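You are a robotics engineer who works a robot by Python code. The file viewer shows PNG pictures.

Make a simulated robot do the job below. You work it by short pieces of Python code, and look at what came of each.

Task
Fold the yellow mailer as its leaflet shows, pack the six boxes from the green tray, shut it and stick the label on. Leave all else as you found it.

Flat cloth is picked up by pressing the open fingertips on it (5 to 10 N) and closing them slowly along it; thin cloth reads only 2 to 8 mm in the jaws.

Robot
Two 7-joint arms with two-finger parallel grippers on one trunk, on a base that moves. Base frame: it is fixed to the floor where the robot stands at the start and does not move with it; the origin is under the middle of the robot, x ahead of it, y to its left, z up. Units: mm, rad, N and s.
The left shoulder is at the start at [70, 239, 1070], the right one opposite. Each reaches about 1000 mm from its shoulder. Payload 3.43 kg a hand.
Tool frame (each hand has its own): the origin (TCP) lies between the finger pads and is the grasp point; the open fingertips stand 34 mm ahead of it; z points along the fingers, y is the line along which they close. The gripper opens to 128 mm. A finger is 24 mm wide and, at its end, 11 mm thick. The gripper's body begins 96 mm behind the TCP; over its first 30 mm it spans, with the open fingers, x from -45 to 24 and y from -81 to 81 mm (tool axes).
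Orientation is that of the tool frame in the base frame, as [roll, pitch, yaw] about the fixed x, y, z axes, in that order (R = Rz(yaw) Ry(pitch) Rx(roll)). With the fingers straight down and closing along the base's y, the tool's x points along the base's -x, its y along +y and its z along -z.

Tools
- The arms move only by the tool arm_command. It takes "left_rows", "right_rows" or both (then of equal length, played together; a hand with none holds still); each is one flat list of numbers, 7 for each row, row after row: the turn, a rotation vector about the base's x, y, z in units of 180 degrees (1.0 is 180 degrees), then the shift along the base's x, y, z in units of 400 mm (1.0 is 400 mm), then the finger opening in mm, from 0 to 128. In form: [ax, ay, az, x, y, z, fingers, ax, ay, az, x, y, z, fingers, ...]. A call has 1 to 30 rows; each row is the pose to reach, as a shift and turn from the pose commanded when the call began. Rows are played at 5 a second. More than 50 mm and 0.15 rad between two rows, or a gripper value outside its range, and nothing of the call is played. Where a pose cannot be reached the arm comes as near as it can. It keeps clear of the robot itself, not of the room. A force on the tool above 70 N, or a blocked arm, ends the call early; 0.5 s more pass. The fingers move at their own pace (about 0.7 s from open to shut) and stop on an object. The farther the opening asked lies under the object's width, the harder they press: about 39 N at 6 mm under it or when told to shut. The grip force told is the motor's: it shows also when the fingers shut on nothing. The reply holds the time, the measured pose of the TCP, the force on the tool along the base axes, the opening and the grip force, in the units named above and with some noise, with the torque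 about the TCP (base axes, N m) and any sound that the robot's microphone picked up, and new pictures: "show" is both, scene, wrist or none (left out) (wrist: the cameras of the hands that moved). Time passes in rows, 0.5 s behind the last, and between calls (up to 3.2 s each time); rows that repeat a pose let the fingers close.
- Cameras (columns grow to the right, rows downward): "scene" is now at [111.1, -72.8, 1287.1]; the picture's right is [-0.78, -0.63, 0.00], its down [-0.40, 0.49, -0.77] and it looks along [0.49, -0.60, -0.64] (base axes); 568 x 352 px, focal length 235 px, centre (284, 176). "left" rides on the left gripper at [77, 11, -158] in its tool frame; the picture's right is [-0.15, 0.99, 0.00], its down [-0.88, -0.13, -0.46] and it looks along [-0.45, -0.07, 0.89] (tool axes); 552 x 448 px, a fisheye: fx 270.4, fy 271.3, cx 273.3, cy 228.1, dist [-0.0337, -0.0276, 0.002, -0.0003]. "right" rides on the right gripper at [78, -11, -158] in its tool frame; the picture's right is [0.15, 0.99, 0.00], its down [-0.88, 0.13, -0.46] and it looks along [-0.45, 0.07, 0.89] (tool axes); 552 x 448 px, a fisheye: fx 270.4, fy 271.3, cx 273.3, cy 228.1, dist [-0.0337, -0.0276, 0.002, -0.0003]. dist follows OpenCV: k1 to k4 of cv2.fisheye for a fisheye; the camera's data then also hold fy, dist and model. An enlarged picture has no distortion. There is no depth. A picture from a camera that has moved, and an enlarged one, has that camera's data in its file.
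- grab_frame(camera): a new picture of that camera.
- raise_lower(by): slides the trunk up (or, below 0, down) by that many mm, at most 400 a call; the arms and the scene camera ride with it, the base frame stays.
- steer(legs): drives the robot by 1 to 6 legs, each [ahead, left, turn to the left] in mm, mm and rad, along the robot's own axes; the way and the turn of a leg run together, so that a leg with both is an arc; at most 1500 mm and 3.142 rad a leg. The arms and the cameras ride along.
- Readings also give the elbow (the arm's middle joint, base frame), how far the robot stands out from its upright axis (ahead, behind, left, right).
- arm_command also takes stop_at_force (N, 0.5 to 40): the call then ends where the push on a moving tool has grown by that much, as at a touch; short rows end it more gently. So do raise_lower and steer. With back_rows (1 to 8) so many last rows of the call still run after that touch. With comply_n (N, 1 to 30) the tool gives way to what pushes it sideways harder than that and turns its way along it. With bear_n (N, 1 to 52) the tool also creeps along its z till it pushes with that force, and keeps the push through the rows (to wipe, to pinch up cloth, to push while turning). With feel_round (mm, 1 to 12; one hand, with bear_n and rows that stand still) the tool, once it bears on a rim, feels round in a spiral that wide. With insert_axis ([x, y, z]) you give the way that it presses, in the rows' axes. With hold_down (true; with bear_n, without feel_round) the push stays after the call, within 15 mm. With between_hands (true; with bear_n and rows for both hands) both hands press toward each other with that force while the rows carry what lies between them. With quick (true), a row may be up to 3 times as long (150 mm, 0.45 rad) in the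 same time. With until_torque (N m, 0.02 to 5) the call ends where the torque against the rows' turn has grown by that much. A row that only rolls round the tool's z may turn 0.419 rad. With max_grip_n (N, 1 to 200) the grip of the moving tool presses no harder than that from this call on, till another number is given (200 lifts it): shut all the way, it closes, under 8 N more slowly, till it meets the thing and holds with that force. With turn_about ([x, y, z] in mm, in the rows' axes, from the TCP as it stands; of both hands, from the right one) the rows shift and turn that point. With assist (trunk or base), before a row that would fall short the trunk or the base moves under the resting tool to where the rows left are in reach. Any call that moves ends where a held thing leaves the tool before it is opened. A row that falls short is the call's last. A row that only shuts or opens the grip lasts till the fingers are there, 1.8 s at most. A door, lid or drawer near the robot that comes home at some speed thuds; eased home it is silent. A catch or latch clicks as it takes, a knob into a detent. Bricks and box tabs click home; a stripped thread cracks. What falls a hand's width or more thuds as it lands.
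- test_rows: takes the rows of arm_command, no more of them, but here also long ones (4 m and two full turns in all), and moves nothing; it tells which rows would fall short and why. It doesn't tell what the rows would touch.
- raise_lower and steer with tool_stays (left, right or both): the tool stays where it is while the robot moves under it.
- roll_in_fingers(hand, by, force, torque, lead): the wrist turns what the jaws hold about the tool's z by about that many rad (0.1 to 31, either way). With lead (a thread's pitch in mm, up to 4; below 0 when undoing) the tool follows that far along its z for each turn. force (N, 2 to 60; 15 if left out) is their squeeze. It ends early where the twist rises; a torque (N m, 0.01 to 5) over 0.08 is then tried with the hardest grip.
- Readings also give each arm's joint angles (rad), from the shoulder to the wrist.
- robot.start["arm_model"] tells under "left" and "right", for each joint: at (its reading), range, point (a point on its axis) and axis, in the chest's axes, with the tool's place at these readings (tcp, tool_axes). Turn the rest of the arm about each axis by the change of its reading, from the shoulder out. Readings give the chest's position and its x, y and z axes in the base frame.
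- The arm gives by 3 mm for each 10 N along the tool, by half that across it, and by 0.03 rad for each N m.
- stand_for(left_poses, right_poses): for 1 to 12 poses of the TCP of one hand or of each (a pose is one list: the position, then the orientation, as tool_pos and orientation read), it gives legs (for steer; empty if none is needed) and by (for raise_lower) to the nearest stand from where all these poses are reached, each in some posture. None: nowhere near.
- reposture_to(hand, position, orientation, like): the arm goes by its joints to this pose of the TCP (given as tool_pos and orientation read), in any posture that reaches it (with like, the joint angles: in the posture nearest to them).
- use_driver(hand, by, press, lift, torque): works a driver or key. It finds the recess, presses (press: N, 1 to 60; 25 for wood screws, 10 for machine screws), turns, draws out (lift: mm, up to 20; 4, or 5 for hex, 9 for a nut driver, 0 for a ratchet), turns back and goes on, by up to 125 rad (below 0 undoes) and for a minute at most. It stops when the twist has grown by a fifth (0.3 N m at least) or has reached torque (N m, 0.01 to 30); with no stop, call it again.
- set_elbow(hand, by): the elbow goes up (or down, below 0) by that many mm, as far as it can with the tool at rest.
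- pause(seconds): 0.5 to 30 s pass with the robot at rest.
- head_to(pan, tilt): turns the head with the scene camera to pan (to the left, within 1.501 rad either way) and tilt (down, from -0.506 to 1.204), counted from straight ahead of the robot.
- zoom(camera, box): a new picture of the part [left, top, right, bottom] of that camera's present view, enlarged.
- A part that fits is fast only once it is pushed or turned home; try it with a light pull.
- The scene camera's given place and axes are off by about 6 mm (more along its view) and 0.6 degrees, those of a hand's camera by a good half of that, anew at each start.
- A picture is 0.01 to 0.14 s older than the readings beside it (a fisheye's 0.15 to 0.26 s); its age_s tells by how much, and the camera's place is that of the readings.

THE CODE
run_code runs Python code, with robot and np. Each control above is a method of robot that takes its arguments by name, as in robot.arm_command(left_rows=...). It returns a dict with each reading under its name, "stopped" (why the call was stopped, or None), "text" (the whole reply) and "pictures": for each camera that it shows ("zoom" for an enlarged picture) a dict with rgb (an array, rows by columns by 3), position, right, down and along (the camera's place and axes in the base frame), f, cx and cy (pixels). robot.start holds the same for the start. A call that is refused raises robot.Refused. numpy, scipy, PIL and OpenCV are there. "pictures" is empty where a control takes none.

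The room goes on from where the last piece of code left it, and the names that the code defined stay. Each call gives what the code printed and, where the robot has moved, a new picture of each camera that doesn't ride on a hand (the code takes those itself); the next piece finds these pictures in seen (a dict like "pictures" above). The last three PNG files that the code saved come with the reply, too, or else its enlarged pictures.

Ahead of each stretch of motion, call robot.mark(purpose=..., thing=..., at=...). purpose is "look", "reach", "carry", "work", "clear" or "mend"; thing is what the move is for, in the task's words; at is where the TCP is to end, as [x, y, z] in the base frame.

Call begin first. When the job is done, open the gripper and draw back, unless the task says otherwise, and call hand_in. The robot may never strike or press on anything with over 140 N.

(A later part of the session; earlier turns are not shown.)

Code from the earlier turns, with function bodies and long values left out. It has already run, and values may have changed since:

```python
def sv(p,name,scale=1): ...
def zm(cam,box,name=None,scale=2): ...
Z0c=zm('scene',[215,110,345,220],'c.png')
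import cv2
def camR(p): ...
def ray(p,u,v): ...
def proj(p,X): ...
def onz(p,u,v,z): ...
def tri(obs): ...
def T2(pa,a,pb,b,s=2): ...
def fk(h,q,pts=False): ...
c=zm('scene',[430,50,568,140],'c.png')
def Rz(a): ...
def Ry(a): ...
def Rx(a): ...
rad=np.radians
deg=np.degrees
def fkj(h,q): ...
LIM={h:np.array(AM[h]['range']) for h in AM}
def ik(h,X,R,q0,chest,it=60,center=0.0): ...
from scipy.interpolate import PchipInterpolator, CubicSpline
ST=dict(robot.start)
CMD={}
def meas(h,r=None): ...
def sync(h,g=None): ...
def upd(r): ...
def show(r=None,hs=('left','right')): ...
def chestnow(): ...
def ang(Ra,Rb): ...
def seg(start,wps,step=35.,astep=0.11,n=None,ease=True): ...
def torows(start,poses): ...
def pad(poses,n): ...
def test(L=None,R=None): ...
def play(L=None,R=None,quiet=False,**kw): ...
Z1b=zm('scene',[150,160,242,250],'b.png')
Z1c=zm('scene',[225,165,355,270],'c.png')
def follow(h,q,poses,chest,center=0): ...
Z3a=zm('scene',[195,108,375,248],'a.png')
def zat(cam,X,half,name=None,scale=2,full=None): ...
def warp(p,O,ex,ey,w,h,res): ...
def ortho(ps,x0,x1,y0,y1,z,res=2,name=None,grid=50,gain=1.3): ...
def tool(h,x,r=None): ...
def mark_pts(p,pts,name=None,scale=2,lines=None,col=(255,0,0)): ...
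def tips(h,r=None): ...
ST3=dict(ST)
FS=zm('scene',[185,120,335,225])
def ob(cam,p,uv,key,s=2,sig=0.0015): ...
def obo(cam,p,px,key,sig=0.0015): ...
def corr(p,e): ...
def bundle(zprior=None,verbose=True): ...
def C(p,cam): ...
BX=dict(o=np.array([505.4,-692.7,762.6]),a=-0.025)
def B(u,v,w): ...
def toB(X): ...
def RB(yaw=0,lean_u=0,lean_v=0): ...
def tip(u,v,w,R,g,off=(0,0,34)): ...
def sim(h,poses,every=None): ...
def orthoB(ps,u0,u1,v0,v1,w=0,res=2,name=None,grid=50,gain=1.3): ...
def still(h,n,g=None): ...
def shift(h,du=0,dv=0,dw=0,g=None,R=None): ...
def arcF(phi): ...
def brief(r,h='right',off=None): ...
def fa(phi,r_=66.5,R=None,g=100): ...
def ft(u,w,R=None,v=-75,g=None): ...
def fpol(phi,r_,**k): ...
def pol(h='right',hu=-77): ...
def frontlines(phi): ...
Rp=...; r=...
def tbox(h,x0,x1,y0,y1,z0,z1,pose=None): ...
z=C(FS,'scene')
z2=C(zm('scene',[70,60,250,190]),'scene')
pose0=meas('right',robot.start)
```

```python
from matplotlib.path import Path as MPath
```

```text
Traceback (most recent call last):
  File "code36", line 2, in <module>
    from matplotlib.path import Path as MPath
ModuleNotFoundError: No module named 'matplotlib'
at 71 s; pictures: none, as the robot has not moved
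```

```python
def H(R_=np.eye(3),t=(0,0,0)):
    M=np.eye(4); M[:3,:3]=R_; M[:3,3]=t; return M
def hinge(parent,origin,dirdeg,a):
    """child frame: x = outward in the sheet, y = along hinge, z = inner normal; a = fold in degrees"""
    return parent@H(Rz(rad(dirdeg)),[origin[0],origin[1],0])@H(Ry(-rad(a)))
def rect(x,y0,y1=None): 
    y1=y0 if y1 is None else y1
    return [(0,-y0),(x,-y1),(x,y1),(0,y0)]
EAR=[(0,3.5),(69,3.5),(73,7.5),(73,55),(48.5,68),(0,71.5)]
FLAP=[(0,1.5),(12,4),(22,9),(32,17),(45,33),(63.5,65),(63.5,119.5),(0,141.5)]
S0_=dict(front=0,back=0,lid=0,tuck=0,eFL=0,eFR=0,eBL=0,eBR=0,dL=0,dR=0,oL=0,oR=0,sL=0,sR=0,iL=0,iR=0,T=np.eye(4))
def panels(s):
    base=s['T']@H(t=(0,0,-1)); P={}
    P['base']=(base,[(-77,-120.5),(77,-120.5),(77,120.5),(-77,120.5)])
    F=hinge(base,(-77,0),180,s['front']); P['front']=(F,rect(73.5,117.5))
    Bk=hinge(base,(77,0),0,s['back']); P['back']=(Bk,rect(74,117.5))
    P['eFL']=(hinge(F,(0,-117.5),-90,s['eFL']),EAR); P['eFR']=(hinge(F,(0,117.5),90,s['eFR']),[(x,-y) for x,y in EAR])
    P['eBR']=(hinge(Bk,(0,-117.5),-90,s['eBR']),EAR); P['eBL']=(hinge(Bk,(0,117.5),90,s['eBL']),[(x,-y) for x,y in EAR])
    Ld=hinge(Bk,(74,0),0,s['lid']); P['lid']=(Ld,rect(148,109.5))
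    P['tuck']=(hinge(Ld,(148,0),0,s['tuck']),[(0,-106),(48,-106),(62,-100),(68,-86),(68,86),(62,100),(48,106),(0,106)])
    P['dR']=(hinge(Ld,(0,-109.5),-90,s['dR']),FLAP); P['dL']=(hinge(Ld,(0,109.5),90,s['dL']),[(x,-y) for x,y in FLAP])
    for k,sg in (('L',1),('R',-1)):
        O=hinge(base,(0,120.5*sg),90*sg,s['o'+k]); P['o'+k]=(O,rect(74.5,78.5))
        St=hinge(O,(74.5,0),0,s['s'+k]); P['s'+k]=(St,rect(6.2,74.3))
        P['i'+k]=(hinge(St,(6.2,0),0,s['i'+k]),rect(72,74,71))
    return P
_SM={}
def samples(poly,d=4):
    key=tuple(poly)
    if key not in _SM:
        a=np.array(poly,float); e=[np.linspace(a[i],a[(i+1)%len(a)],max(2,int(np.linalg.norm(a[i]-a[(i+1)%len(a)])/2))) for i in range(len(a))]
        g=np.array([(x,y) for x in np.arange(a[:,0].min(),a[:,0].max(),d) for y in np.arange(a[:,1].min(),a[:,1].max(),d) if cv2.pointPolygonTest(a.astype('float32'),(float(x),float(y)),False)>0]).reshape(-1,2)
        q=np.vstack(e+[g]); _SM[key]=np.c_[q,np.zeros(len(q)),np.ones(len(q))]
    return _SM[key]
def BW(X): return np.asarray(X)@Rz(BX['a']).T+BX['o']
def cardpts(s): return {k:BW((samples(poly)@M.T)[:,:3]) for k,(M,poly) in panels(s).items()}
def cardlines(s,only=None): return [list(BW([(M@np.array([x,y,0,1.]))[:3] for x,y in poly+poly[:1]])) for k,(M,poly) in panels(s).items() if only is None or k in only]
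def gparts(h,g):
    w=g/2; cy=11 if h=='left' else -11; out={}
    for nm,sg in (('f+',1),('f-',-1)):
        out[nm]=[(-12,12,*sorted((sg*w,sg*(w+11))),0,34),(-14,14,*sorted((sg*w,sg*(w+15))),-80,0),(-15,15,*sorted((sg*w,sg*(w+17))),-108,-80)]
    out['body']=[(-24,24,-68,68,-142,-96),(-45,-24,-22,22,-142,-104)]
    out['cam']=[(72,104,cy-15,cy+15,-186,-152),(35,75,cy-7,cy+7,-178,-166)]
    return out
def sdbox(X,b):
    c=np.array([(b[0]+b[1])/2,(b[2]+b[3])/2,(b[4]+b[5])/2]); e=np.array([b[1]-b[0],b[3]-b[2],b[5]-b[4]])/2
    q=np.abs(X-c)-e; return np.linalg.norm(np.maximum(q,0),axis=1)+np.minimum(q.max(1),0)
def sdseg(X,a,b,r):
    t=np.clip((X-a)@(b-a)/((b-a)@(b-a)),0,1); return np.linalg.norm(X-a-t[:,None]*(b-a),axis=1)-r
def boxpts(b,d=8):
    ax=[np.linspace(b[2*i],b[2*i+1],max(2,int((b[2*i+1]-b[2*i])/d)+1)) for i in range(3)]
    G=np.stack(np.meshgrid(*ax),-1).reshape(-1,3); lo=np.array(b[::2]); hi=np.array(b[1::2])
    return G[((np.abs(G-lo)<1e-6)|(np.abs(G-hi)<1e-6)).any(1)]
def handpts(h,pose):
    p,R_,g=pose; Q=[boxpts(b) for v in gparts(h,g).values() for b in v]
    th=np.linspace(0,6.28,20); Q+=[np.c_[r_*np.cos(th),r_*np.sin(th),th*0+z] for z,r_ in ((-150,36),(-170,40),(-200,42),(-220,52),(-240,56),(-265,48),(-285,25))]
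    return np.vstack(Q)@R_.T+p
lf0=np.array([707.5,-498.3,762]); lfu=np.array([146,11,266.]); lfv=np.array([-0.055,1,0])*400
ENV={'leaflet':np.array([lf0+a*lfu+b*lfv for a in np.linspace(0,1,40) for b in np.linspace(0,1,50)]),
     'plugs':np.vstack([boxpts(b,5) for b in ((378,392,-492,-450,760,774),(575,622,-485,-470,760,774),(670,712,-950,-925,760,774))]),
     'tray':boxpts((410,662,-395,-145,760,803),12),'disp':boxpts((475,610,-125,-5,760,845),12)}
def clear(h,pose,s=None,other=None,thr=12,extra=None):
    p,R_,g=pose; T_=dict(ENV)
    if s is not None: T_.update(cardpts(s))
    if other is not None: T_['other']=handpts('left' if h=='right' else 'right',other)
    if extra: T_.update(extra)
    out=[]; parts=gparts(h,g)
    for k,X in T_.items():
        Xl=(X-p)@R_; Xl=Xl[np.linalg.norm(Xl-[0,0,-120],axis=1)<230]
        if not len(Xl): continue
        for nm,bs in parts.items():
            d=min(sdbox(Xl,b).min() for b in bs)
            if d<thr: out.append(f'{nm}/{k}:{d:.0f}')
        d=min(sdseg(Xl,np.array([0,0,-175.]),np.array([0,0,-200.]),41).min(),sdseg(Xl,np.array([0,0,-235.]),np.array([0,0,-237.]),58).min())
        if d<thr: out.append(f'wrist/{k}:{d:.0f}')
    Q=handpts(h,pose); low=Q[Q[:,0]>315][:,2].min()-760.3 if (Q[:,0]>315).any() else 999
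    if low<thr: out.append(f'table:{low:.0f}')
    return ' '.join(out)
SS=dict(S0_); SS['front']=74
z=C(zm('scene',[195,108,375,248]),'scene'); mark_pts(z,[],'a.png',lines=cardlines(SS))
print(clear('left',CMD['left'],SS,CMD['right'])); print(clear('right',CMD['right'],SS,CMD['left']))
```

```text
f+/base:2 f-/base:2 f+/oL:6 table:3
f+/front:9
at 71 s; pictures: a.png
```

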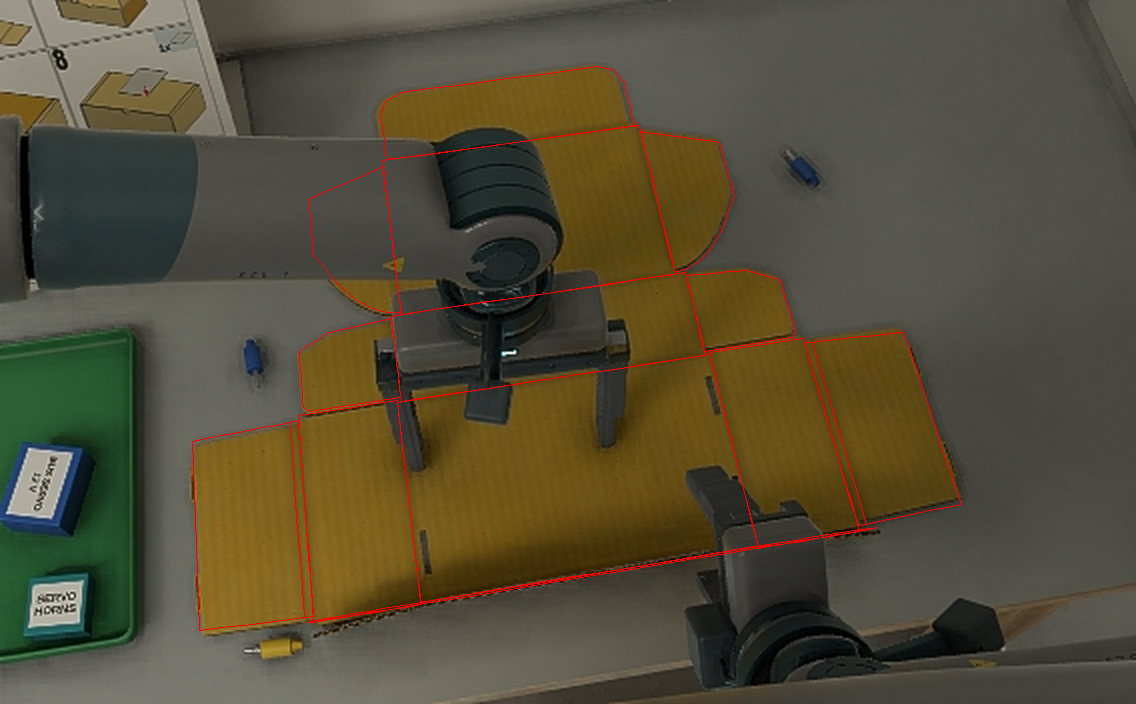

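```python
def Tfront(du=0,h=0,beta=0,dv=0):
    """base transform: front crease shifted by du,h; back end raised by beta"""
    return H(t=(-77+du,dv,-1+h))@H(Ry(-rad(beta)))@H(t=(77,0,1))
def st(base=None,**k):
    s=dict(SS if base is None else base); s.update(k); return s
def onpanel(s,name,pt,Rl,g,off=(0,0,34)):
    M=panels(s)[name][0]; R_=Rz(BX['a'])@M[:3,:3]@Rl; X=BW((M@np.r_[pt,1])[:3])
    return [X-R_@np.array(off,float),R_,g]
def Rside(gam,inc=0,sg=1,camnear=True):
    z=np.array([-np.sin(rad(gam))*np.cos(rad(inc)),-sg*np.cos(rad(gam))*np.cos(rad(inc)),-np.sin(rad(inc))])
    x=np.array([-np.cos(rad(gam)),sg*np.sin(rad(gam)),0])*(1 if camnear else -1)
    return np.c_[x,np.cross(z,x),z]
# front wall frame: x up the wall, y = -v, z inward. Right hand: z_t=-x, x_t=+y (camera to the right)
RgF=np.c_[[0,1,0],np.cross([-1,0,0],[0,1,0]),[-1,0,0]]
def gripF(s,g,r_=30,v=-25): return onpanel(s,'front',[r_,-v,0],RgF,g)
SS['front']=72
sA=st(T=Tfront(12,105,-13.7))
def mid(h,beta,front,du=11): return st(T=Tfront(du,h,beta),front=front)
sB=mid(0,35,103,10)
def spat(s,r_,v,gam,inc,g,gap=0): return onpanel(s,'back',[r_,v,-1-gap],Rside(gam,inc),g,(0,g/2,34))
sflat=st(T=Tfront(10,0,0))
Lpre=spat(sflat,45,225,0,12,110,gap=-42); Lin=spat(sflat,45,100,0,10,110,gap=-24)
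seqs=[('pre',sA,Lpre),('in',sA,Lin)]
for h,b,f,gam,inc,g in [(55,-5,72,0,10,110),(20,6,72,5,8,100),(0,17,85,18,5,70),(0,27,95,33,2,40),(0,35,103,43,0,18)]:
    s=mid(h,b,f); seqs.append((f'b{b}',s,spat(s,45+gam*10/43,100+gam*5/43,gam,inc,g,gap=0 if g>20 else 3)))
def pinchB(s,g=0): return onpanel(s,'back',[55,105,0],Rside(43),g)
for b,f in [(25,25),(14,50),(5,72),(0,90),(0,120),(0,135),(0,143)]:
    s=st(T=Tfront(10,0,b),back=f); seqs.append((f'f{f}',s,pinchB(s)))
for n,s,p in seqs: print(n,toB(p[0]).round(0),'|',clear('left',p,s,gripF(s,0) if n[0]!='f' else None))
Lall=seg(CMD['left'],[shift('left',0,10,70),(B(40,200,150),RB(0,0,45),110)]+[x[2] for x in seqs])
o=sim('left',Lall)
for x in o[::6]: print(x[0],x[2][3].round(0),round(x[1],1))
```

```text
pre [132. 247. 101.] | f+/tray:1
in [132. 124.  82.] | cam/iL:5
b-5 [137. 124.  95.] | f+/back:-2 f+/eBL:-7
b6 [130. 127.  93.] | f+/back:-1 f+/eBL:-7
b17 [127. 131.  96.] | f+/back:-1 f+/eBL:-5 f+/lid:9 f+/dL:8
b27 [125. 132. 119.] | f+/back:0 f+/eBL:-1 f+/lid:3 f+/dL:-1
b35 [121. 130. 136.] | f+/back:4 f+/eBL:4 f+/lid:4 f+/dL:4 body/dL:2
f25 [123. 130. 124.] | f+/back:-0 f-/back:-0 f+/eBL:-0 f-/eBL:-0 f+/lid:0 f-/lid:-0 f+/dL:-0 f-/dL:-0 body/dL:2
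f50 [117. 130. 107.] | f+/back:-0 f-/back:-0 f+/eBL:-0 f-/eBL:-0 f+/lid:-0 f-/lid:0 f+/dL:-0 f-/dL:-0 body/dL:2
f72 [104. 130.  89.] | f+/back:-0 f-/back:-0 f+/eBL:-0 f-/eBL:-0 f+/lid:-0 f-/lid:0 f+/dL:-0 f-/dL:-0 body/dL:2
f90 [ 87. 130.  77.] | f+/back:-0 f-/back:-0 f+/eBL:-0 f-/eBL:-0 f+/lid:0 f-/lid:-0 f+/dL:-0 f-/dL:-0 body/dL:2
f120 [ 48. 130.  67.] | f+/back:-0 f-/back:-0 f+/eBL:-0 f-/eBL:-0 f+/lid:0 f-/lid:-0 f+/dL:-0 f-/dL:-0 body/dL:2
f135 [ 32. 130.  54.] | f+/back:-0 f-/back:-0 f+/eBL:-0 f-/eBL:-0 f+/lid:-0 f-/lid:0 f+/dL:-0 f-/dL:-0 body/dL:2
f143 [ 25. 130.  46.] | f+/back:-0 f-/back:-0 body/eFL:-3 f+/eBL:-0 f-/eBL:-0 f+/lid:-0 f-/lid:0 f+/dL:-0 f-/dL:-0 body/dL:2
left n 54 maxerr 230.8 qend [ 0.11  0.68 -1.08  1.82 -2.83  0.21 -2.97] margin [1.26 0.53 0.51 0.5  0.03 0.16 0.03] elbow y min -344.0 z min 989.0 end [ 213. -127. 1042.]
[ 0.99  0.18 -1.79  1.54 -2.03  1.29 -1.68] [ 500. -344. 1152.] 0.0
[ 1.06  0.39 -1.7   1.85 -2.02  1.25 -1.63] [ 506. -259. 1187.] 0.0
[ 0.89  0.94 -1.6   1.95 -1.6   0.54 -2.39] [ 380.  -55. 1215.] 0.3
[ 0.26  0.29 -0.03  1.1  -1.49  1.61 -2.97] [ 291. -255. 1003.] 75.0
[ 0.3   0.13 -0.09  1.06 -1.56  1.57 -2.97] [ 304. -324.  994.] 97.9
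[ 0.55  0.18 -0.36  0.89 -1.6   1.83 -2.97] [ 397. -319. 1047.] 175.3
[ 0.52  0.38 -0.68  1.3  -1.61  1.49 -2.97] [ 378. -245. 1052.] 211.3
[ 0.87  0.72 -1.7   1.71 -1.72  0.35 -2.97] [ 413. -127. 1159.] 198.8
[ 0.37  0.75 -1.35  1.87 -2.83  0.3  -2.97] [ 289. -109. 1081.] 146.2
at 71 s; pictures: none, as the robot has not moved
```

```python
def flip(q):
    q=np.array(q,float); q[4]+=np.pi if q[4]<0 else -np.pi; q[5]*=-1; q[6]+=np.pi if q[6]<0 else -np.pi; return q
def build(camnear):
    sg=1 if camnear else -1
    def spat(s,r_,v,gam,inc,g,gap=0): return onpanel(s,'back',[r_,v,-1-gap],Rside(gam,inc,camnear=camnear),g,(0,sg*g/2,34))
    q=[('pre',sA,spat(sflat,45,205,0,14,110,gap=-42)),('in',sA,spat(sflat,45,100,0,10,110,gap=-22))]
    for h,b,f,gam,inc,g in [(55,-5,72,0,10,110),(20,6,72,5,8,100),(0,17,85,18,5,70),(0,27,95,33,2,40),(0,35,103,43,0,18)]:
        s=mid(h,b,f); q.append((f'b{b}',s,spat(s,45+gam*10/43,100+gam*5/43,gam,inc,g,gap=0 if g>20 else 3)))
    for b,f in [(25,25),(14,50),(5,72),(0,90),(0,120),(0,135),(0,143)]:
        s=st(T=Tfront(10,0,b),back=f); q.append((f'f{f}',s,onpanel(s,'back',[55,105,0],Rside(43,camnear=camnear),0)))
    return q
LIM0={h:LIM[h].copy() for h in LIM}
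for camnear in (True,False):
    sq=build(camnear)
    LIM['left'][4]=[-9,9]; LIM['left'][6]=[-9,9]
    q=np.array(ST['left_joint angles']); cur=CMD['left']
    first=[('up',None,shift('left',0,10,70)),('mid',None,(B(60,200,150),RB(0 if camnear else 90,0,45),110))]
    for n,s,p in first+sq:
        ps=seg(cur,[p]); o=follow('left',q,ps,chestnow()); q=o[-1][0]; cur=ps[-1]
        print(n,q,round(o[-1][1],1),o[-1][2][3].round(0),clear('left',cur,s,thr=8) if (s is not None and not camnear) else '')
    LIM['left'][:]=LIM0['left']
```

```text
up [ 1.08  0.23 -1.75  1.71 -1.98  1.38 -1.61] 0.1 [ 519. -323. 1185.] 
mid [ 0.89  0.92 -1.56  1.9  -1.55  0.58 -2.44] 0.0 [ 386.  -62. 1211.] 
pre [ 0.54  0.69 -1.08  1.17 -0.63  1.04 -3.58] 0.0 [ 351. -132. 1098.] 
in [ 0.52  0.5  -1.09  1.09 -0.64  0.98 -3.62] 0.1 [ 363. -200. 1062.] 
b-5 [ 0.56  0.52 -1.12  1.12 -0.63  0.97 -3.5 ] 0.1 [ 371. -194. 1071.] 
b6 [ 0.55  0.49 -1.08  1.06 -0.65  1.08 -3.71] 0.0 [ 372. -204. 1066.] 
b17 [ 0.65  0.43 -1.12  0.9  -0.73  1.32 -3.9 ] 0.1 [ 407. -233. 1079.] 
b27 [ 0.77  0.4  -1.2   0.87 -0.85  1.46 -3.98] 0.1 [ 445. -249. 1108.] 
b35 [ 0.85  0.4  -1.27  0.96 -0.95  1.49 -3.99] 0.1 [ 464. -249. 1130.] 
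f25 [ 0.82  0.48 -1.26  1.16 -1.07  1.28 -4.06] 0.1 [ 450. -215. 1131.] 
f50 [ 0.78  0.56 -1.27  1.34 -1.22  1.08 -4.11] 0.2 [ 430. -186. 1127.] 
f72 [ 0.72  0.62 -1.29  1.49 -1.38  0.88 -4.15] 0.2 [ 406. -161. 1121.] 
f90 [ 0.66  0.68 -1.32  1.64 -1.61  0.67 -4.12] 0.3 [ 381. -139. 1116.] 
f120 [ 0.36  0.73 -1.2   1.85 -2.44  0.39 -3.92] 0.2 [ 290. -114. 1077.] 
f135 [ 0.13  0.68 -1.04  1.82 -2.76  0.24 -3.99] 0.3 [ 223. -126. 1045.] 
f143 [ 0.03  0.64 -0.95  1.78 -2.89  0.13 -4.06] 0.2 [ 189. -138. 1031.] 
up [ 1.08  0.23 -1.75  1.71 -1.98  1.38 -1.61] 0.1 [ 519. -323. 1185.] 
mid [ 0.69  0.9  -1.29  1.9  -1.62  0.73 -0.87] 0.0 [ 356.  -65. 1173.] 
pre [ 0.55  0.69 -1.11  1.17 -0.61  1.03 -0.45] 0.0 [ 354. -130. 1102.] 
in [ 0.54  0.51 -1.12  1.09 -0.61  0.97 -0.49] 0.1 [ 366. -199. 1065.] 
b-5 [ 0.57  0.53 -1.14  1.12 -0.6   0.96 -0.38] 0.1 [ 374. -193. 1073.] f-/back:-2 f-/eBL:-7
b6 [ 0.56  0.5  -1.11  1.06 -0.63  1.07 -0.59] 0.0 [ 375. -203. 1068.] f-/back:-1 f-/eBL:-7
b17 [ 0.66  0.43 -1.15  0.89 -0.71  1.31 -0.77] 0.1 [ 409. -232. 1081.] f-/back:-1 f-/eBL:-5
b27 [ 0.78  0.4  -1.23  0.87 -0.83  1.45 -0.85] 0.1 [ 447. -249. 1110.] f-/back:0 f-/eBL:-1 f-/lid:3 f-/dL:-1
b35 [ 0.86  0.4  -1.29  0.96 -0.93  1.48 -0.85] 0.1 [ 466. -248. 1133.] f-/back:4 f-/eBL:4 f-/lid:4 f-/dL:4
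f25 [ 0.84  0.49 -1.29  1.16 -1.05  1.27 -0.92] 0.2 [ 453. -214. 1135.] f+/back:-0 f-/back:-0 f+/eBL:-0 f-/eBL:-0 f+/lid:-0 f-/lid:0 f+/dL:-0 f-/dL:-0
f50 [ 0.79  0.56 -1.3   1.34 -1.2   1.06 -0.98] 0.2 [ 433. -185. 1131.] f+/back:-0 f-/back:-0 f+/eBL:-0 f-/eBL:-0 f+/lid:0 f-/lid:-0 f+/dL:-0 f-/dL:-0
f72 [ 0.74  0.62 -1.32  1.49 -1.36  0.86 -1.01] 0.2 [ 410. -160. 1125.] f+/back:-0 f-/back:-0 f+/eBL:-0 f-/eBL:-0 f+/lid:0 f-/lid:-0 f+/dL:-0 f-/dL:-0
f90 [ 0.68  0.68 -1.35  1.64 -1.59  0.65 -0.98] 0.0 [ 386. -138. 1121.] f+/back:-0 f-/back:-0 f+/eBL:-0 f-/eBL:-0 f+/lid:-0 f-/lid:0 f+/dL:-0 f-/dL:-0
f120 [ 0.37  0.73 -1.22  1.85 -2.46  0.38 -0.75] 0.2 [ 293. -113. 1079.] f+/back:-0 f-/back:-0 f+/eBL:-0 f-/eBL:-0 f+/lid:-0 f-/lid:0 f+/dL:-0 f-/dL:-0
f135 [ 0.14  0.68 -1.05  1.82 -2.78  0.24 -0.82] 0.3 [ 225. -125. 1046.] f+/back:-0 f-/back:-0 f+/eBL:-0 f-/eBL:-0 f+/lid:0 f-/lid:-0 f+/dL:-0 f-/dL:-0
f143 [ 0.04  0.64 -0.96  1.78 -2.91  0.13 -0.89] 0.3 [ 190. -137. 1032.] f+/back:-0 f-/back:-0 body/eFL:-3 f+/eBL:-0 f-/eBL:-0 f+/lid:0 f-/lid:-0 f+/dL:-0 f-/dL:-0
at 71 s; pictures: none, as the robot has not moved
```

```python
sync('left'); SQ=build(False)
LpreP=SQ[0][2]
Lp=seg(CMD['left'],[shift('left',0,3,25),(B(50,120,125),RB(45,0,12),120),(B(90,210,160),RB(115,0,45),110),(LpreP[0]+np.array([0,8,28]),None or RB(172,0,70),110),LpreP],step=40,astep=0.125)
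Rp=seg(CMD['right'],[gripF(SS,40,r_=42,v=-45),gripF(SS,24)],n=10)
Rp=Rp+[[Rp[-1][0],Rp[-1][1],24]]*0
print(len(Lp))
for i in range(0,len(Lp),2): print(i,toB(Lp[i][0]).round(0),clear('left',Lp[i],SS,Rp[min(i,len(Rp)-1)],thr=20))
for p in Rp: print(clear('right',p,SS,thr=14),end=' | ')
sim('left',Lp); sim('right',Rp); t=test(Lp,Rp)
```

```text
34
0 [31. 41. 40.] f+/base:6 f-/base:6 f+/oL:7 table:7
2 [32. 47. 67.] 
4 [34. 64. 92.] 
6 [ 40.  87. 109.] 
8 [ 47. 111. 121.] 
10 [ 53. 130. 130.] 
12 [ 60. 149. 139.] 
14 [ 66. 168. 147.] 
16 [ 74. 184. 154.] 
18 [ 81. 199. 158.] 
20 [ 89. 209. 160.] 
22 [ 98. 216. 159.] 
24 [110. 223. 155.] 
26 [122. 228. 148.] 
28 [130. 232. 139.] 
30 [132. 232. 125.] 
32 [132. 226. 104.] f-/tray:12
f+/front:8 | f+/front:9 | f+/front:10 | f+/front:12 | f+/front:14 |  |  |  | f-/front:14 | f+/front:12 f-/front:12 | left n 34 maxerr 0.3 qend [ 0.5   0.67 -0.99  1.17 -0.71  1.07 -0.4 ] margin [1.65 0.59 0.78 0.58 0.71 0.69 1.33] elbow y min -343.0 z min 1089.0 end [ 343. -137. 1089.]
right n 10 maxerr 0.3 qend [ 0.33  0.55 -1.41  2.21  0.1  -1.66 -0.15] margin [1.38 0.95 1.03 0.17 2.44 0.34 2.85] elbow y min -1101.0 z min 1031.0 end [  234. -1049.  1031.]
every row is in reach
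at 71 s; pictures: scene
```

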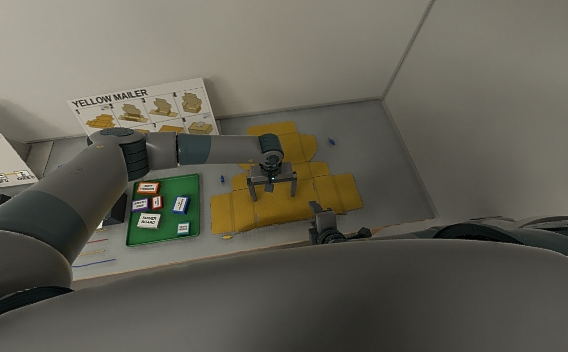

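```python
robot.mark(purpose='reach',thing='yellow mailer (front wall and back wall)',at=[float(x) for x in LpreP[0]])
r=play(Lp[:13],Rp,quiet=True)
print('left offset',meas('left')[0]-CMD['left'][0],deg(ang(meas('left')[1],CMD['left'][1]))); sync('left')
Lp2=seg(CMD['left'],[(B(90,210,160),RB(115,0,45),110),(LpreP[0]+np.array([0,8,28]),RB(172,0,70),110),LpreP],step=40,astep=0.125)
r=play(Lp2,still('right',len(Lp2),g=0))
z=C(zm('scene',[195,108,375,248]),'scene'); mark_pts(z,[],'a.png',lines=cardlines(SS))
L8=robot.grab_frame(camera='left')['pictures']['left']; mark_pts(C(L8,'left'),[],'b.png',lines=cardlines(SS))
```

```text
left offset [ -7.3    2.47 -12.68] 1.6389279422340648
t 79.9 stopped: None
  left p [ 607.2 -478.4  863.2] o [1.816, 0.004, -0.037] F [ 0.6 -0.3  0.1] M [-0.01 -0.01 -0.04] w 110.5 0.1 
     q [ 0.49  0.67 -0.98  1.19 -0.73  1.07 -0.38] elb [ 343. -135. 1089.]
  right p [ 371.3 -718.9  821.5] o [-2.827, 0.0, -1.603] F [-0.3  0.6 -0.7] M [-0.09  0.02  0.02] w 2.2 38.9 
     q [ 0.31  0.54 -1.4   2.21  0.09 -1.68 -0.16] elb [  232. -1049.  1027.]
  > left joints allow a turn about the tool's z of: [2.793, -4.189]
  > right joints allow a turn about the tool's z of: [3.316, -4.014]
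at 80 s; pictures: scene, a.png, b.png
```

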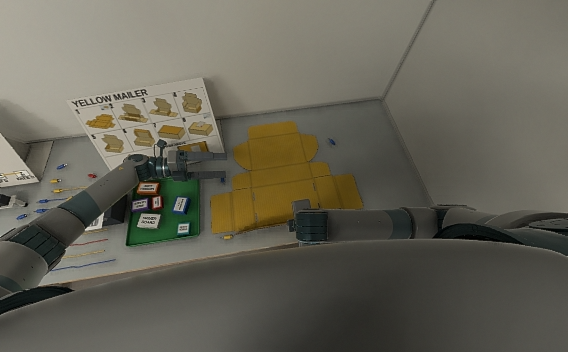

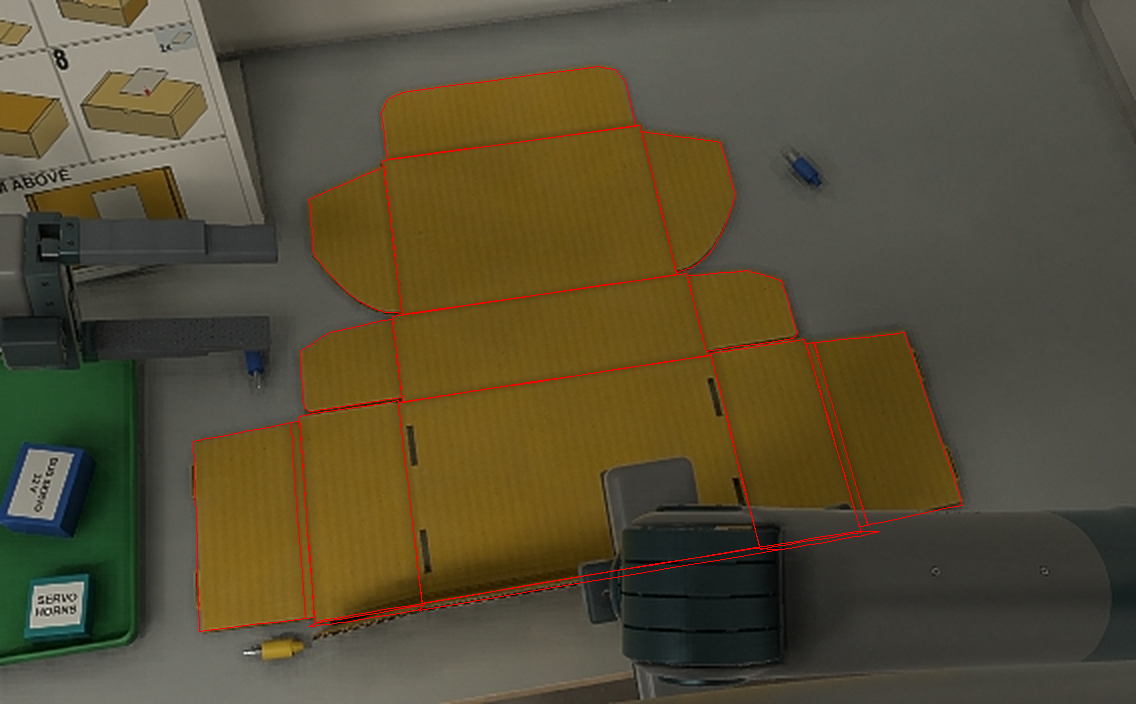

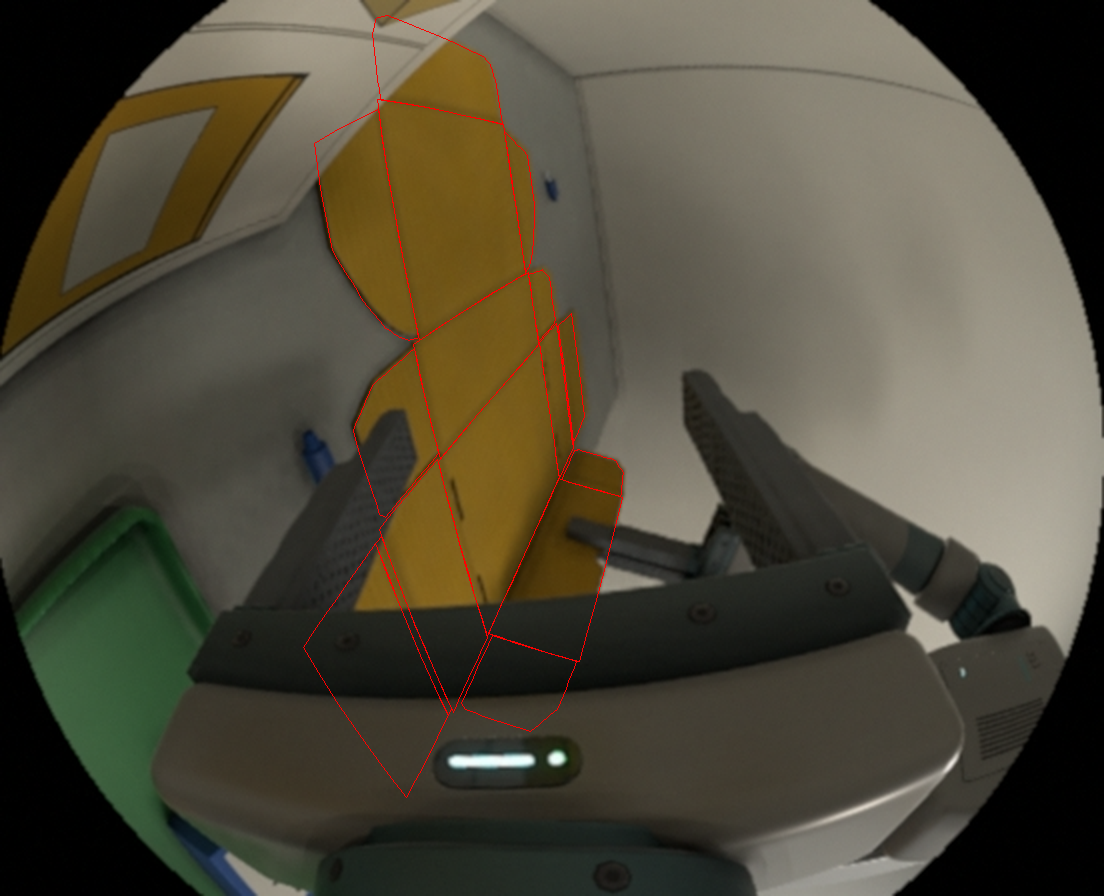

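```python
z=C(zat('scene',B(-90,130,40),47),'scene'); mark_pts(z,[],'a.png',lines=cardlines(SS,['front','eFL']))
R8=robot.grab_frame(camera='right')['pictures']['right']; mark_pts(C(R8,'right'),[],'b.png',lines=cardlines(SS,['front','eFR','base']))
z=C(zat('right',B(-90,-140,30),70,full=R8),'right'); mark_pts(z,[],'c.png',lines=cardlines(SS,['front','eFR']))
```

```text
at 80 s; pictures: a.png, b.png, c.png
```

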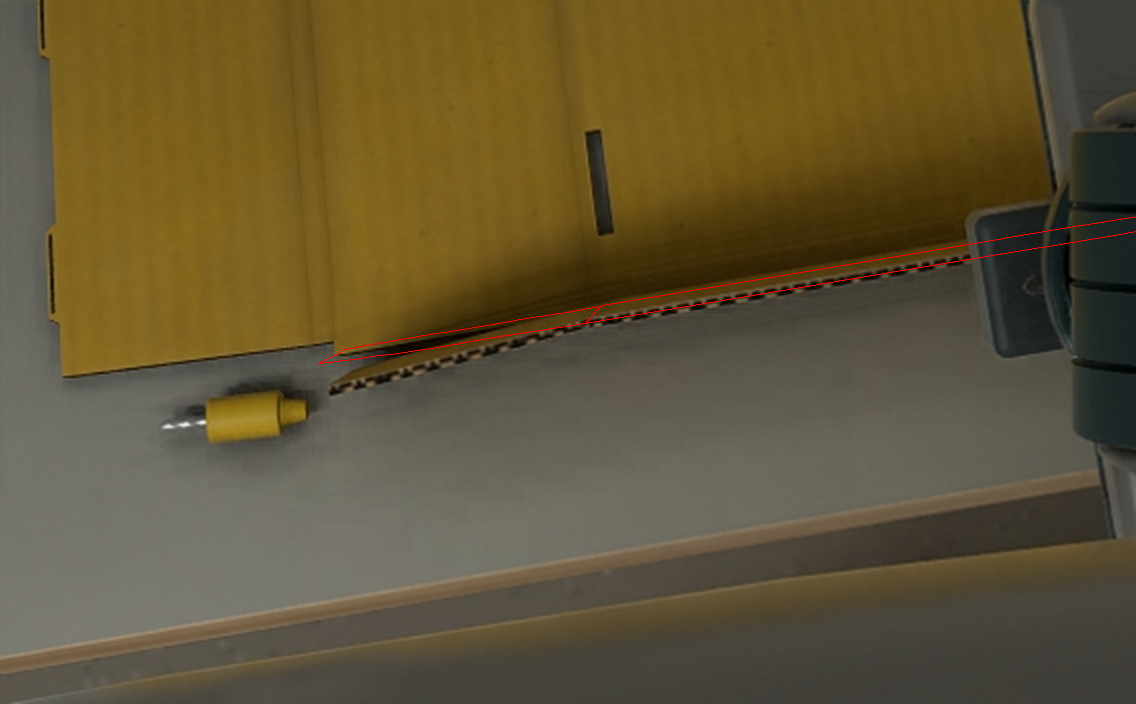

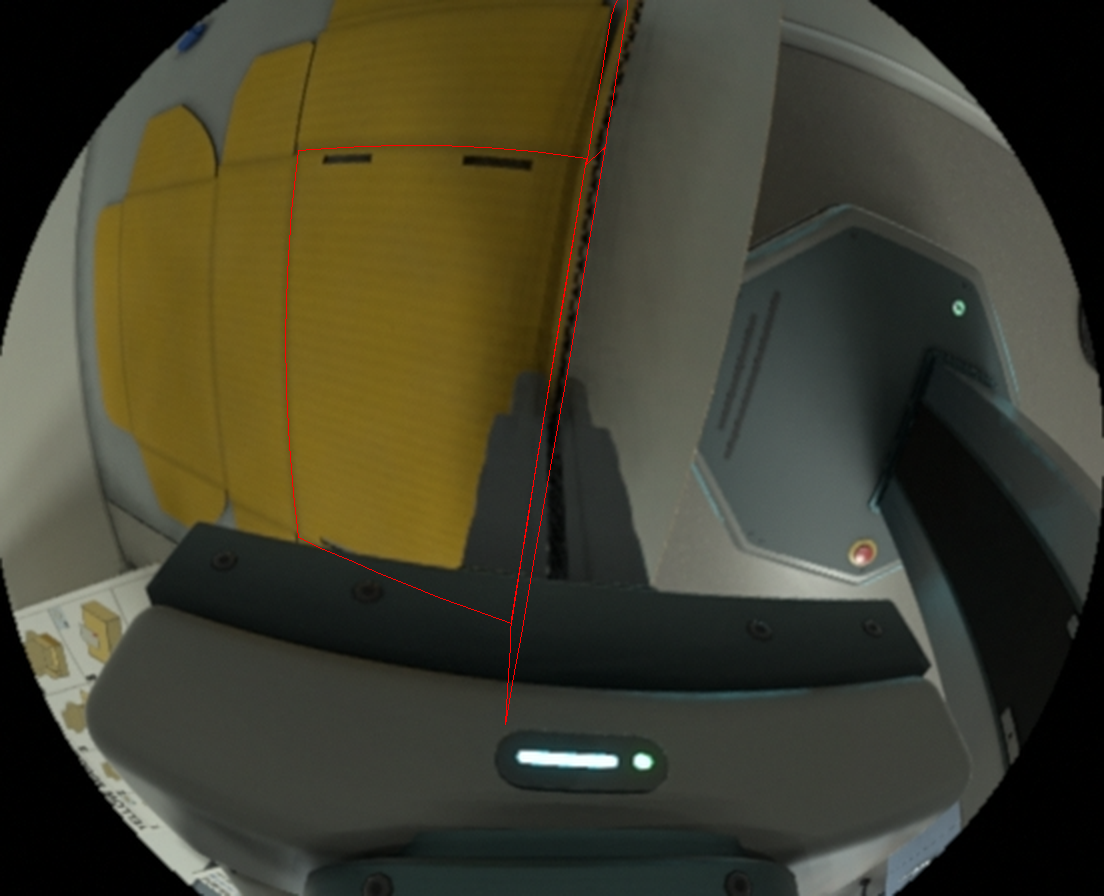

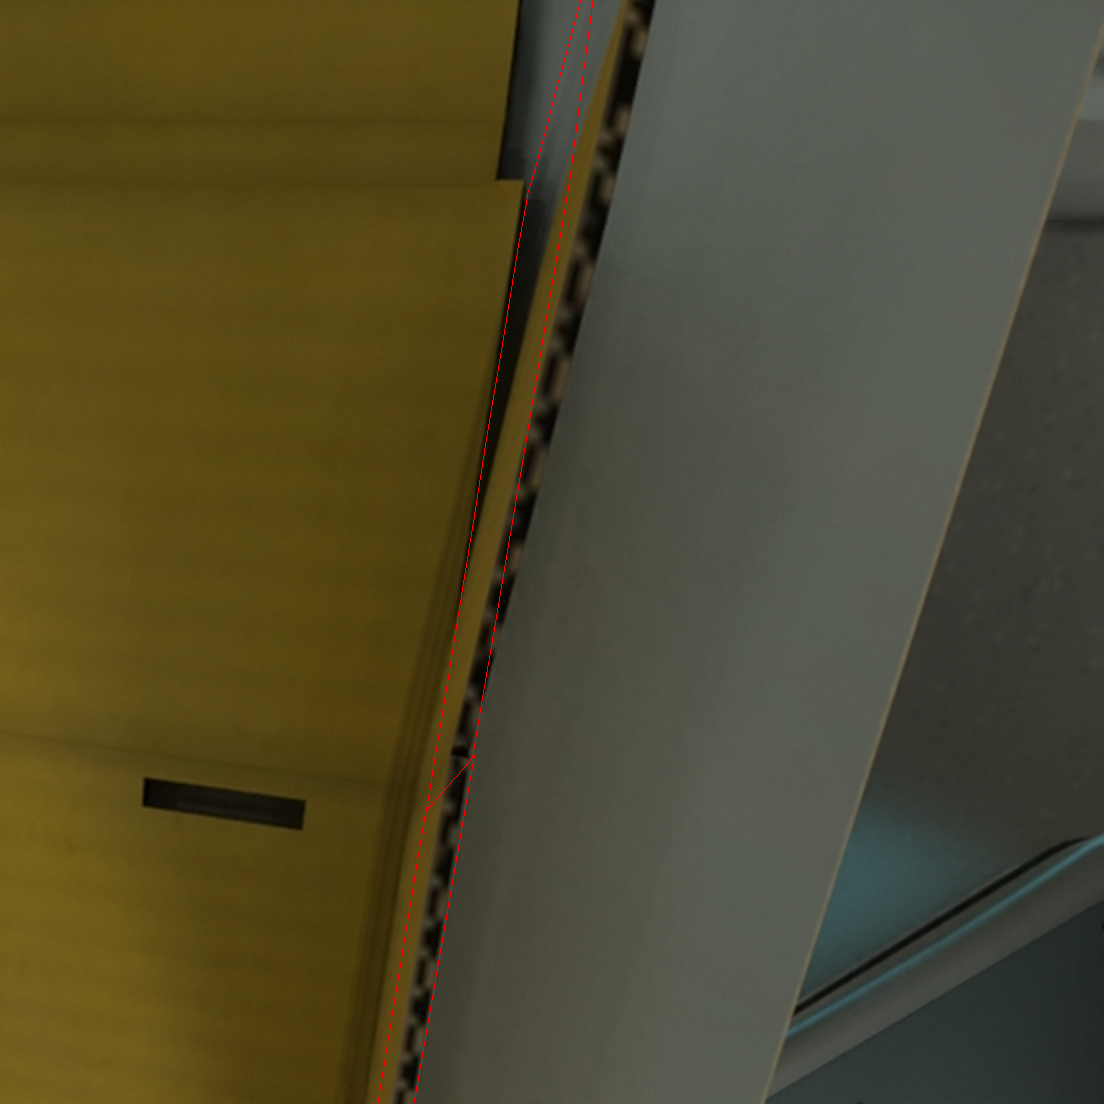

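```python
SS['eFL']=-7; SS['eFR']=-6
robot.mark(purpose='work',thing='yellow mailer (lift its front to get under the back wall)',at=[float(x) for x in gripF(sA,0)[0]])
sts=[st(T=Tfront(444*(1-np.cos(rad(b))),444*np.sin(rad(b)),-b)) for b in (3,7,11,13.7)]
r=play(R=seg(CMD['right'],[gripF(s,0) for s in sts],step=25),quiet=True); brief(r)
sA=sts[-1]
L9=robot.grab_frame(camera='left')['pictures']['left']
z=C(zat('left',B(130,150,45),110,full=L9),'left'); mark_pts(z,[],'b.png',lines=cardlines(sA))
z=C(zm('scene',[195,108,375,248]),'scene'); mark_pts(z,[],'a.png',lines=cardlines(sA))
```

```text
t 81.8 right tipB [-65.7 -24.9 132.3] F_B [-0.6 -0.8  0. ] M [-0.05  0.01 -0.03] w 2.2 39.1  []
at 82 s; pictures: scene, b.png, a.png
```

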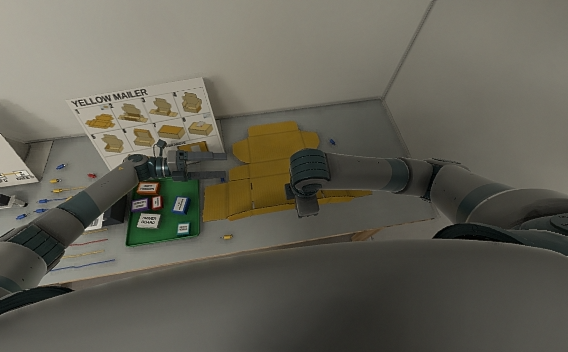

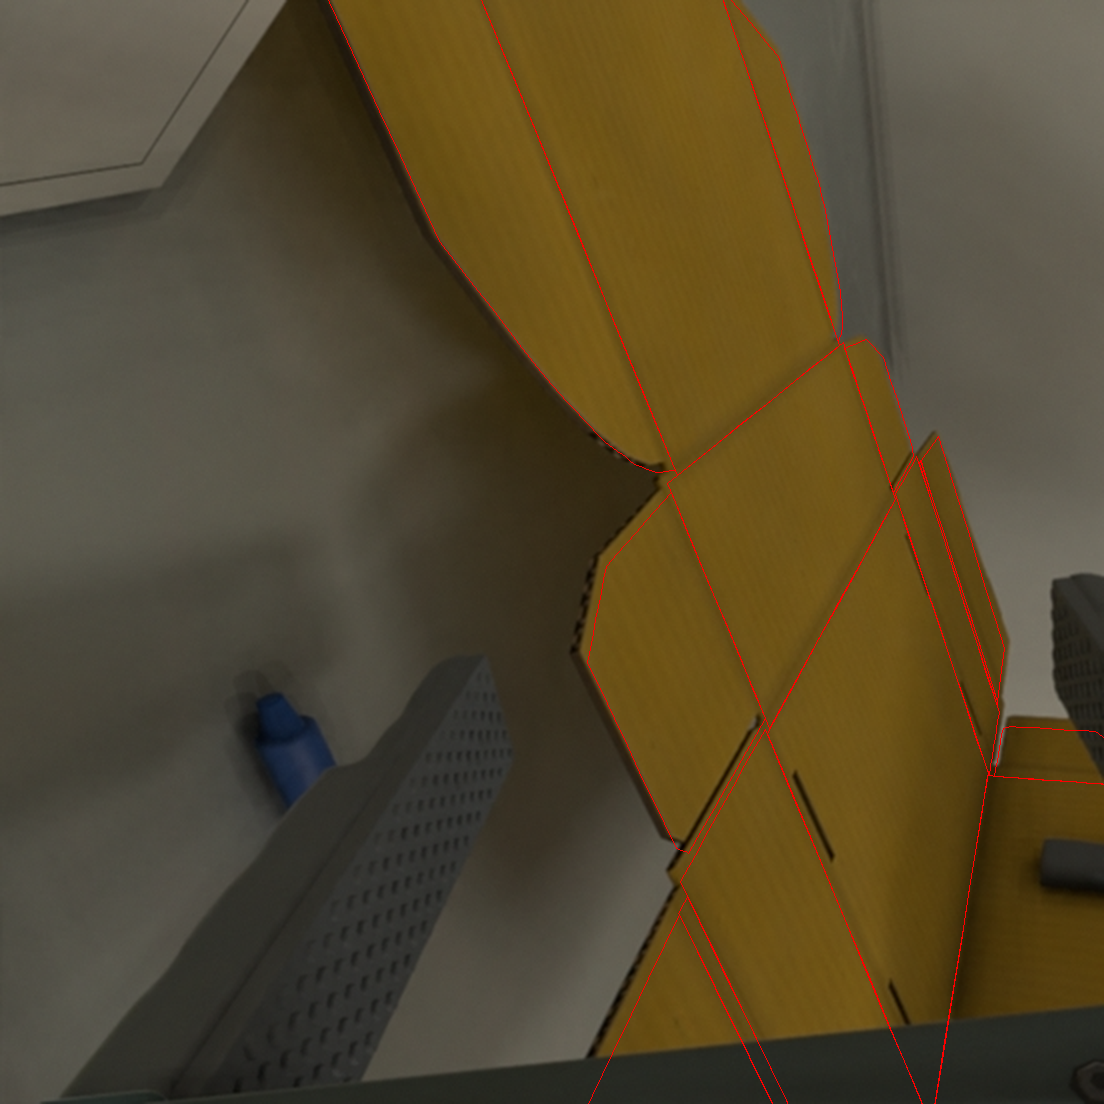

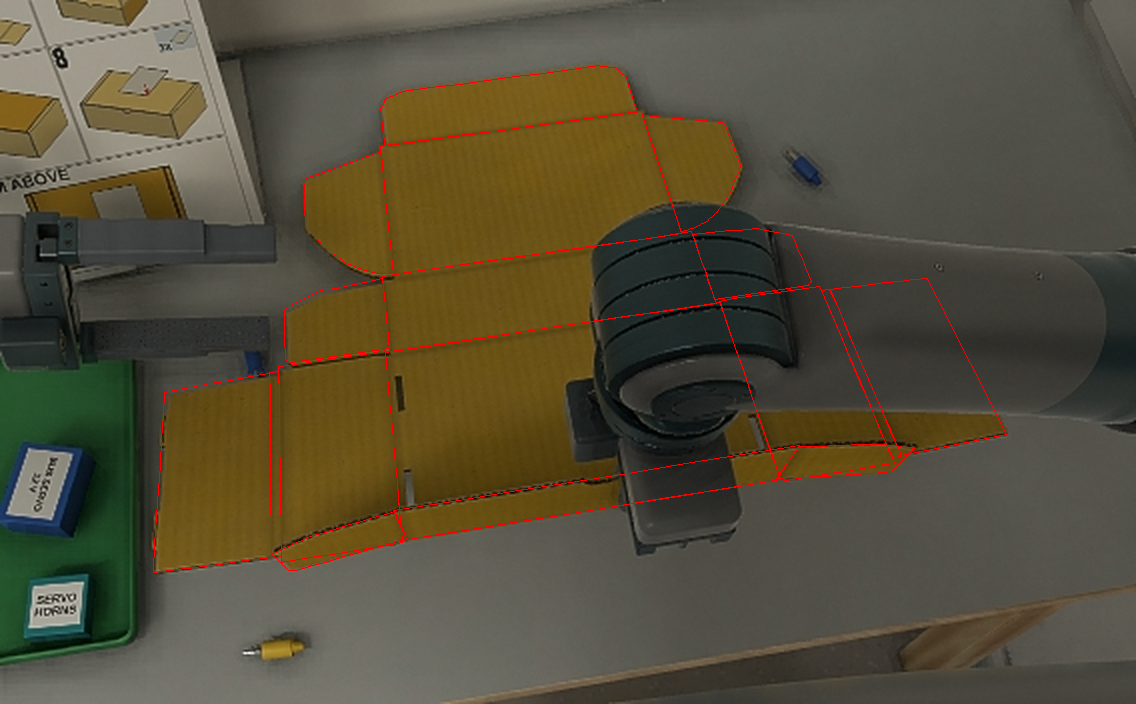

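```python
def spat(s,r_,v,gam,inc,g,gap=0): return onpanel(s,'back',[r_,v,-1-gap],Rside(gam,inc,camnear=False),g,(0,-g/2,34))
Lin=spat(sflat,45,100,0,10,110,gap=-22)
KF=np.array([ # h,beta,front,gam,inc,g,gap,r,v
 [105,-13.7,72,0,10,110,36,45,100],[55,-2,72,0,6,105,10,45,100],[15,10,78,8,3,90,5,47,101],[1,20,88,22,1,62,2,50,102],[1,29,97,36,0,36,2,53,103],[1,35,103,43,0,16,7,55,104]],float)
tt=np.array([0,1,2,3,4,4.8]); PI=PchipInterpolator(tt,KF,axis=0)
def ease(N,a=0.2):
    t=np.arange(1,N+1)/N; vm=1/(1-a)
    return np.where(t<a,vm*t*t/(2*a),np.where(t>1-a,1-vm*(1-t)**2/(2*a),vm*(t-a/2)))
Lp=[];Rp=[];Sts=[]
for t in ease(20)*4.8:
    h,b,f,gam,inc,g,gap,r_,v=PI(t); s=st(T=Tfront(12.6-2.6*min(t/2,1),h,b),front=f)
    Lp.append(spat(s,r_,v,gam,inc,g,gap)); Rp.append(gripF(s,0)); Sts.append(s)
L0_=spat(sA,45,100,0,10,110,36)
Lins=seg(CMD['left'],[L0_],step=30)
for p in Lins: print(clear('left',p,sA,thr=9),end=' | ')
print()
for p,s in list(zip(Lp,Sts))[::2]: print(clear('left',p,s,thr=6))
sim('left',Lins+Lp); sim('right',Rp)
t=test(Lins+Lp,still('right',len(Lins))+Rp)
```

```text
f-/tray:8 | f-/tray:5 body/tray:8 | body/tray:4 |  |  | 


f-/eBL:2
f-/eBL:1
f-/back:5 f-/eBL:1
f-/back:3 f-/eBL:1
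f-/back:3 f-/eBL:2 f-/dL:3
f-/back:3 f-/eBL:3 f-/lid:3 f-/dL:3
f-/back:5 f-/eBL:5 f-/lid:5 f-/dL:5

left n 25 maxerr 0.2 qend [ 0.81  0.38 -1.17  0.95 -1.03  1.53 -0.82] margin [1.62 0.76 1.4  0.76 1.83 0.47 2.17] elbow y min -262.0 z min 1047.0 end [ 458. -255. 1118.]
right n 20 maxerr 0.2 qend [ 0.42  0.55 -1.55  2.21  0.04 -1.64 -0.03] margin [1.57 0.91 1.01 0.17 2.2  0.1  2.93] elbow y min -1055.0 z min 1044.0 end [  261. -1054.  1044.]
every row is in reach
at 82 s; pictures: scene
```

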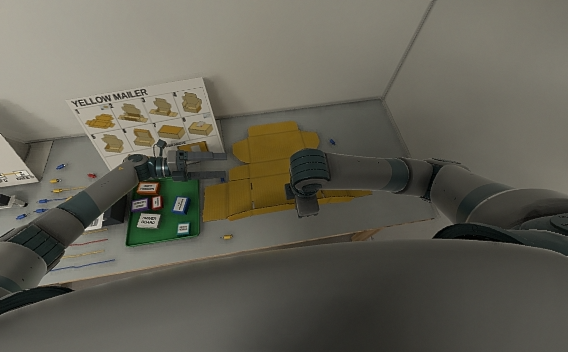

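```python
robot.mark(purpose='work',thing='yellow mailer (raise the back wall)',at=[float(x) for x in Lp[-1][0]])
r=play(Lins+Lp,still('right',len(Lins))+Rp)
sB=Sts[-1]
L9=robot.grab_frame(camera='left')['pictures']['left']; mark_pts(C(L9,'left'),[],'b.png',lines=cardlines(sB))
z=C(zm('scene',[180,80,390,248]),'scene'); mark_pts(z,[],'a.png',lines=cardlines(sB))
```

```text
t 87.1 stopped: None
  left p [ 596.8 -575.2  895.1] o [2.016, -0.428, -0.879] F [ 0.9  0.  -0.2] M [-0.02  0.02 -0.02] w 16.6 0.3 
     q [ 0.81  0.39 -1.16  0.97 -1.04  1.52 -0.81] elb [ 454. -254. 1116.]
  right p [ 377.2 -719.6  821. ] o [-2.756, 0.001, -1.606] F [-0.9 -0.7 -0.8] M [ 0.14 -0.09 -0.04] w 2.2 38.7 
     q [ 0.46  0.55 -1.61  2.21  0.05 -1.65  0.02] elb [  276. -1051.  1046.]
  > left joints allow a turn about the tool's z of: [2.269, -4.363]
  > right joints allow a turn about the tool's z of: [3.84, -4.014]
at 87 s; pictures: scene, b.png, a.png
```

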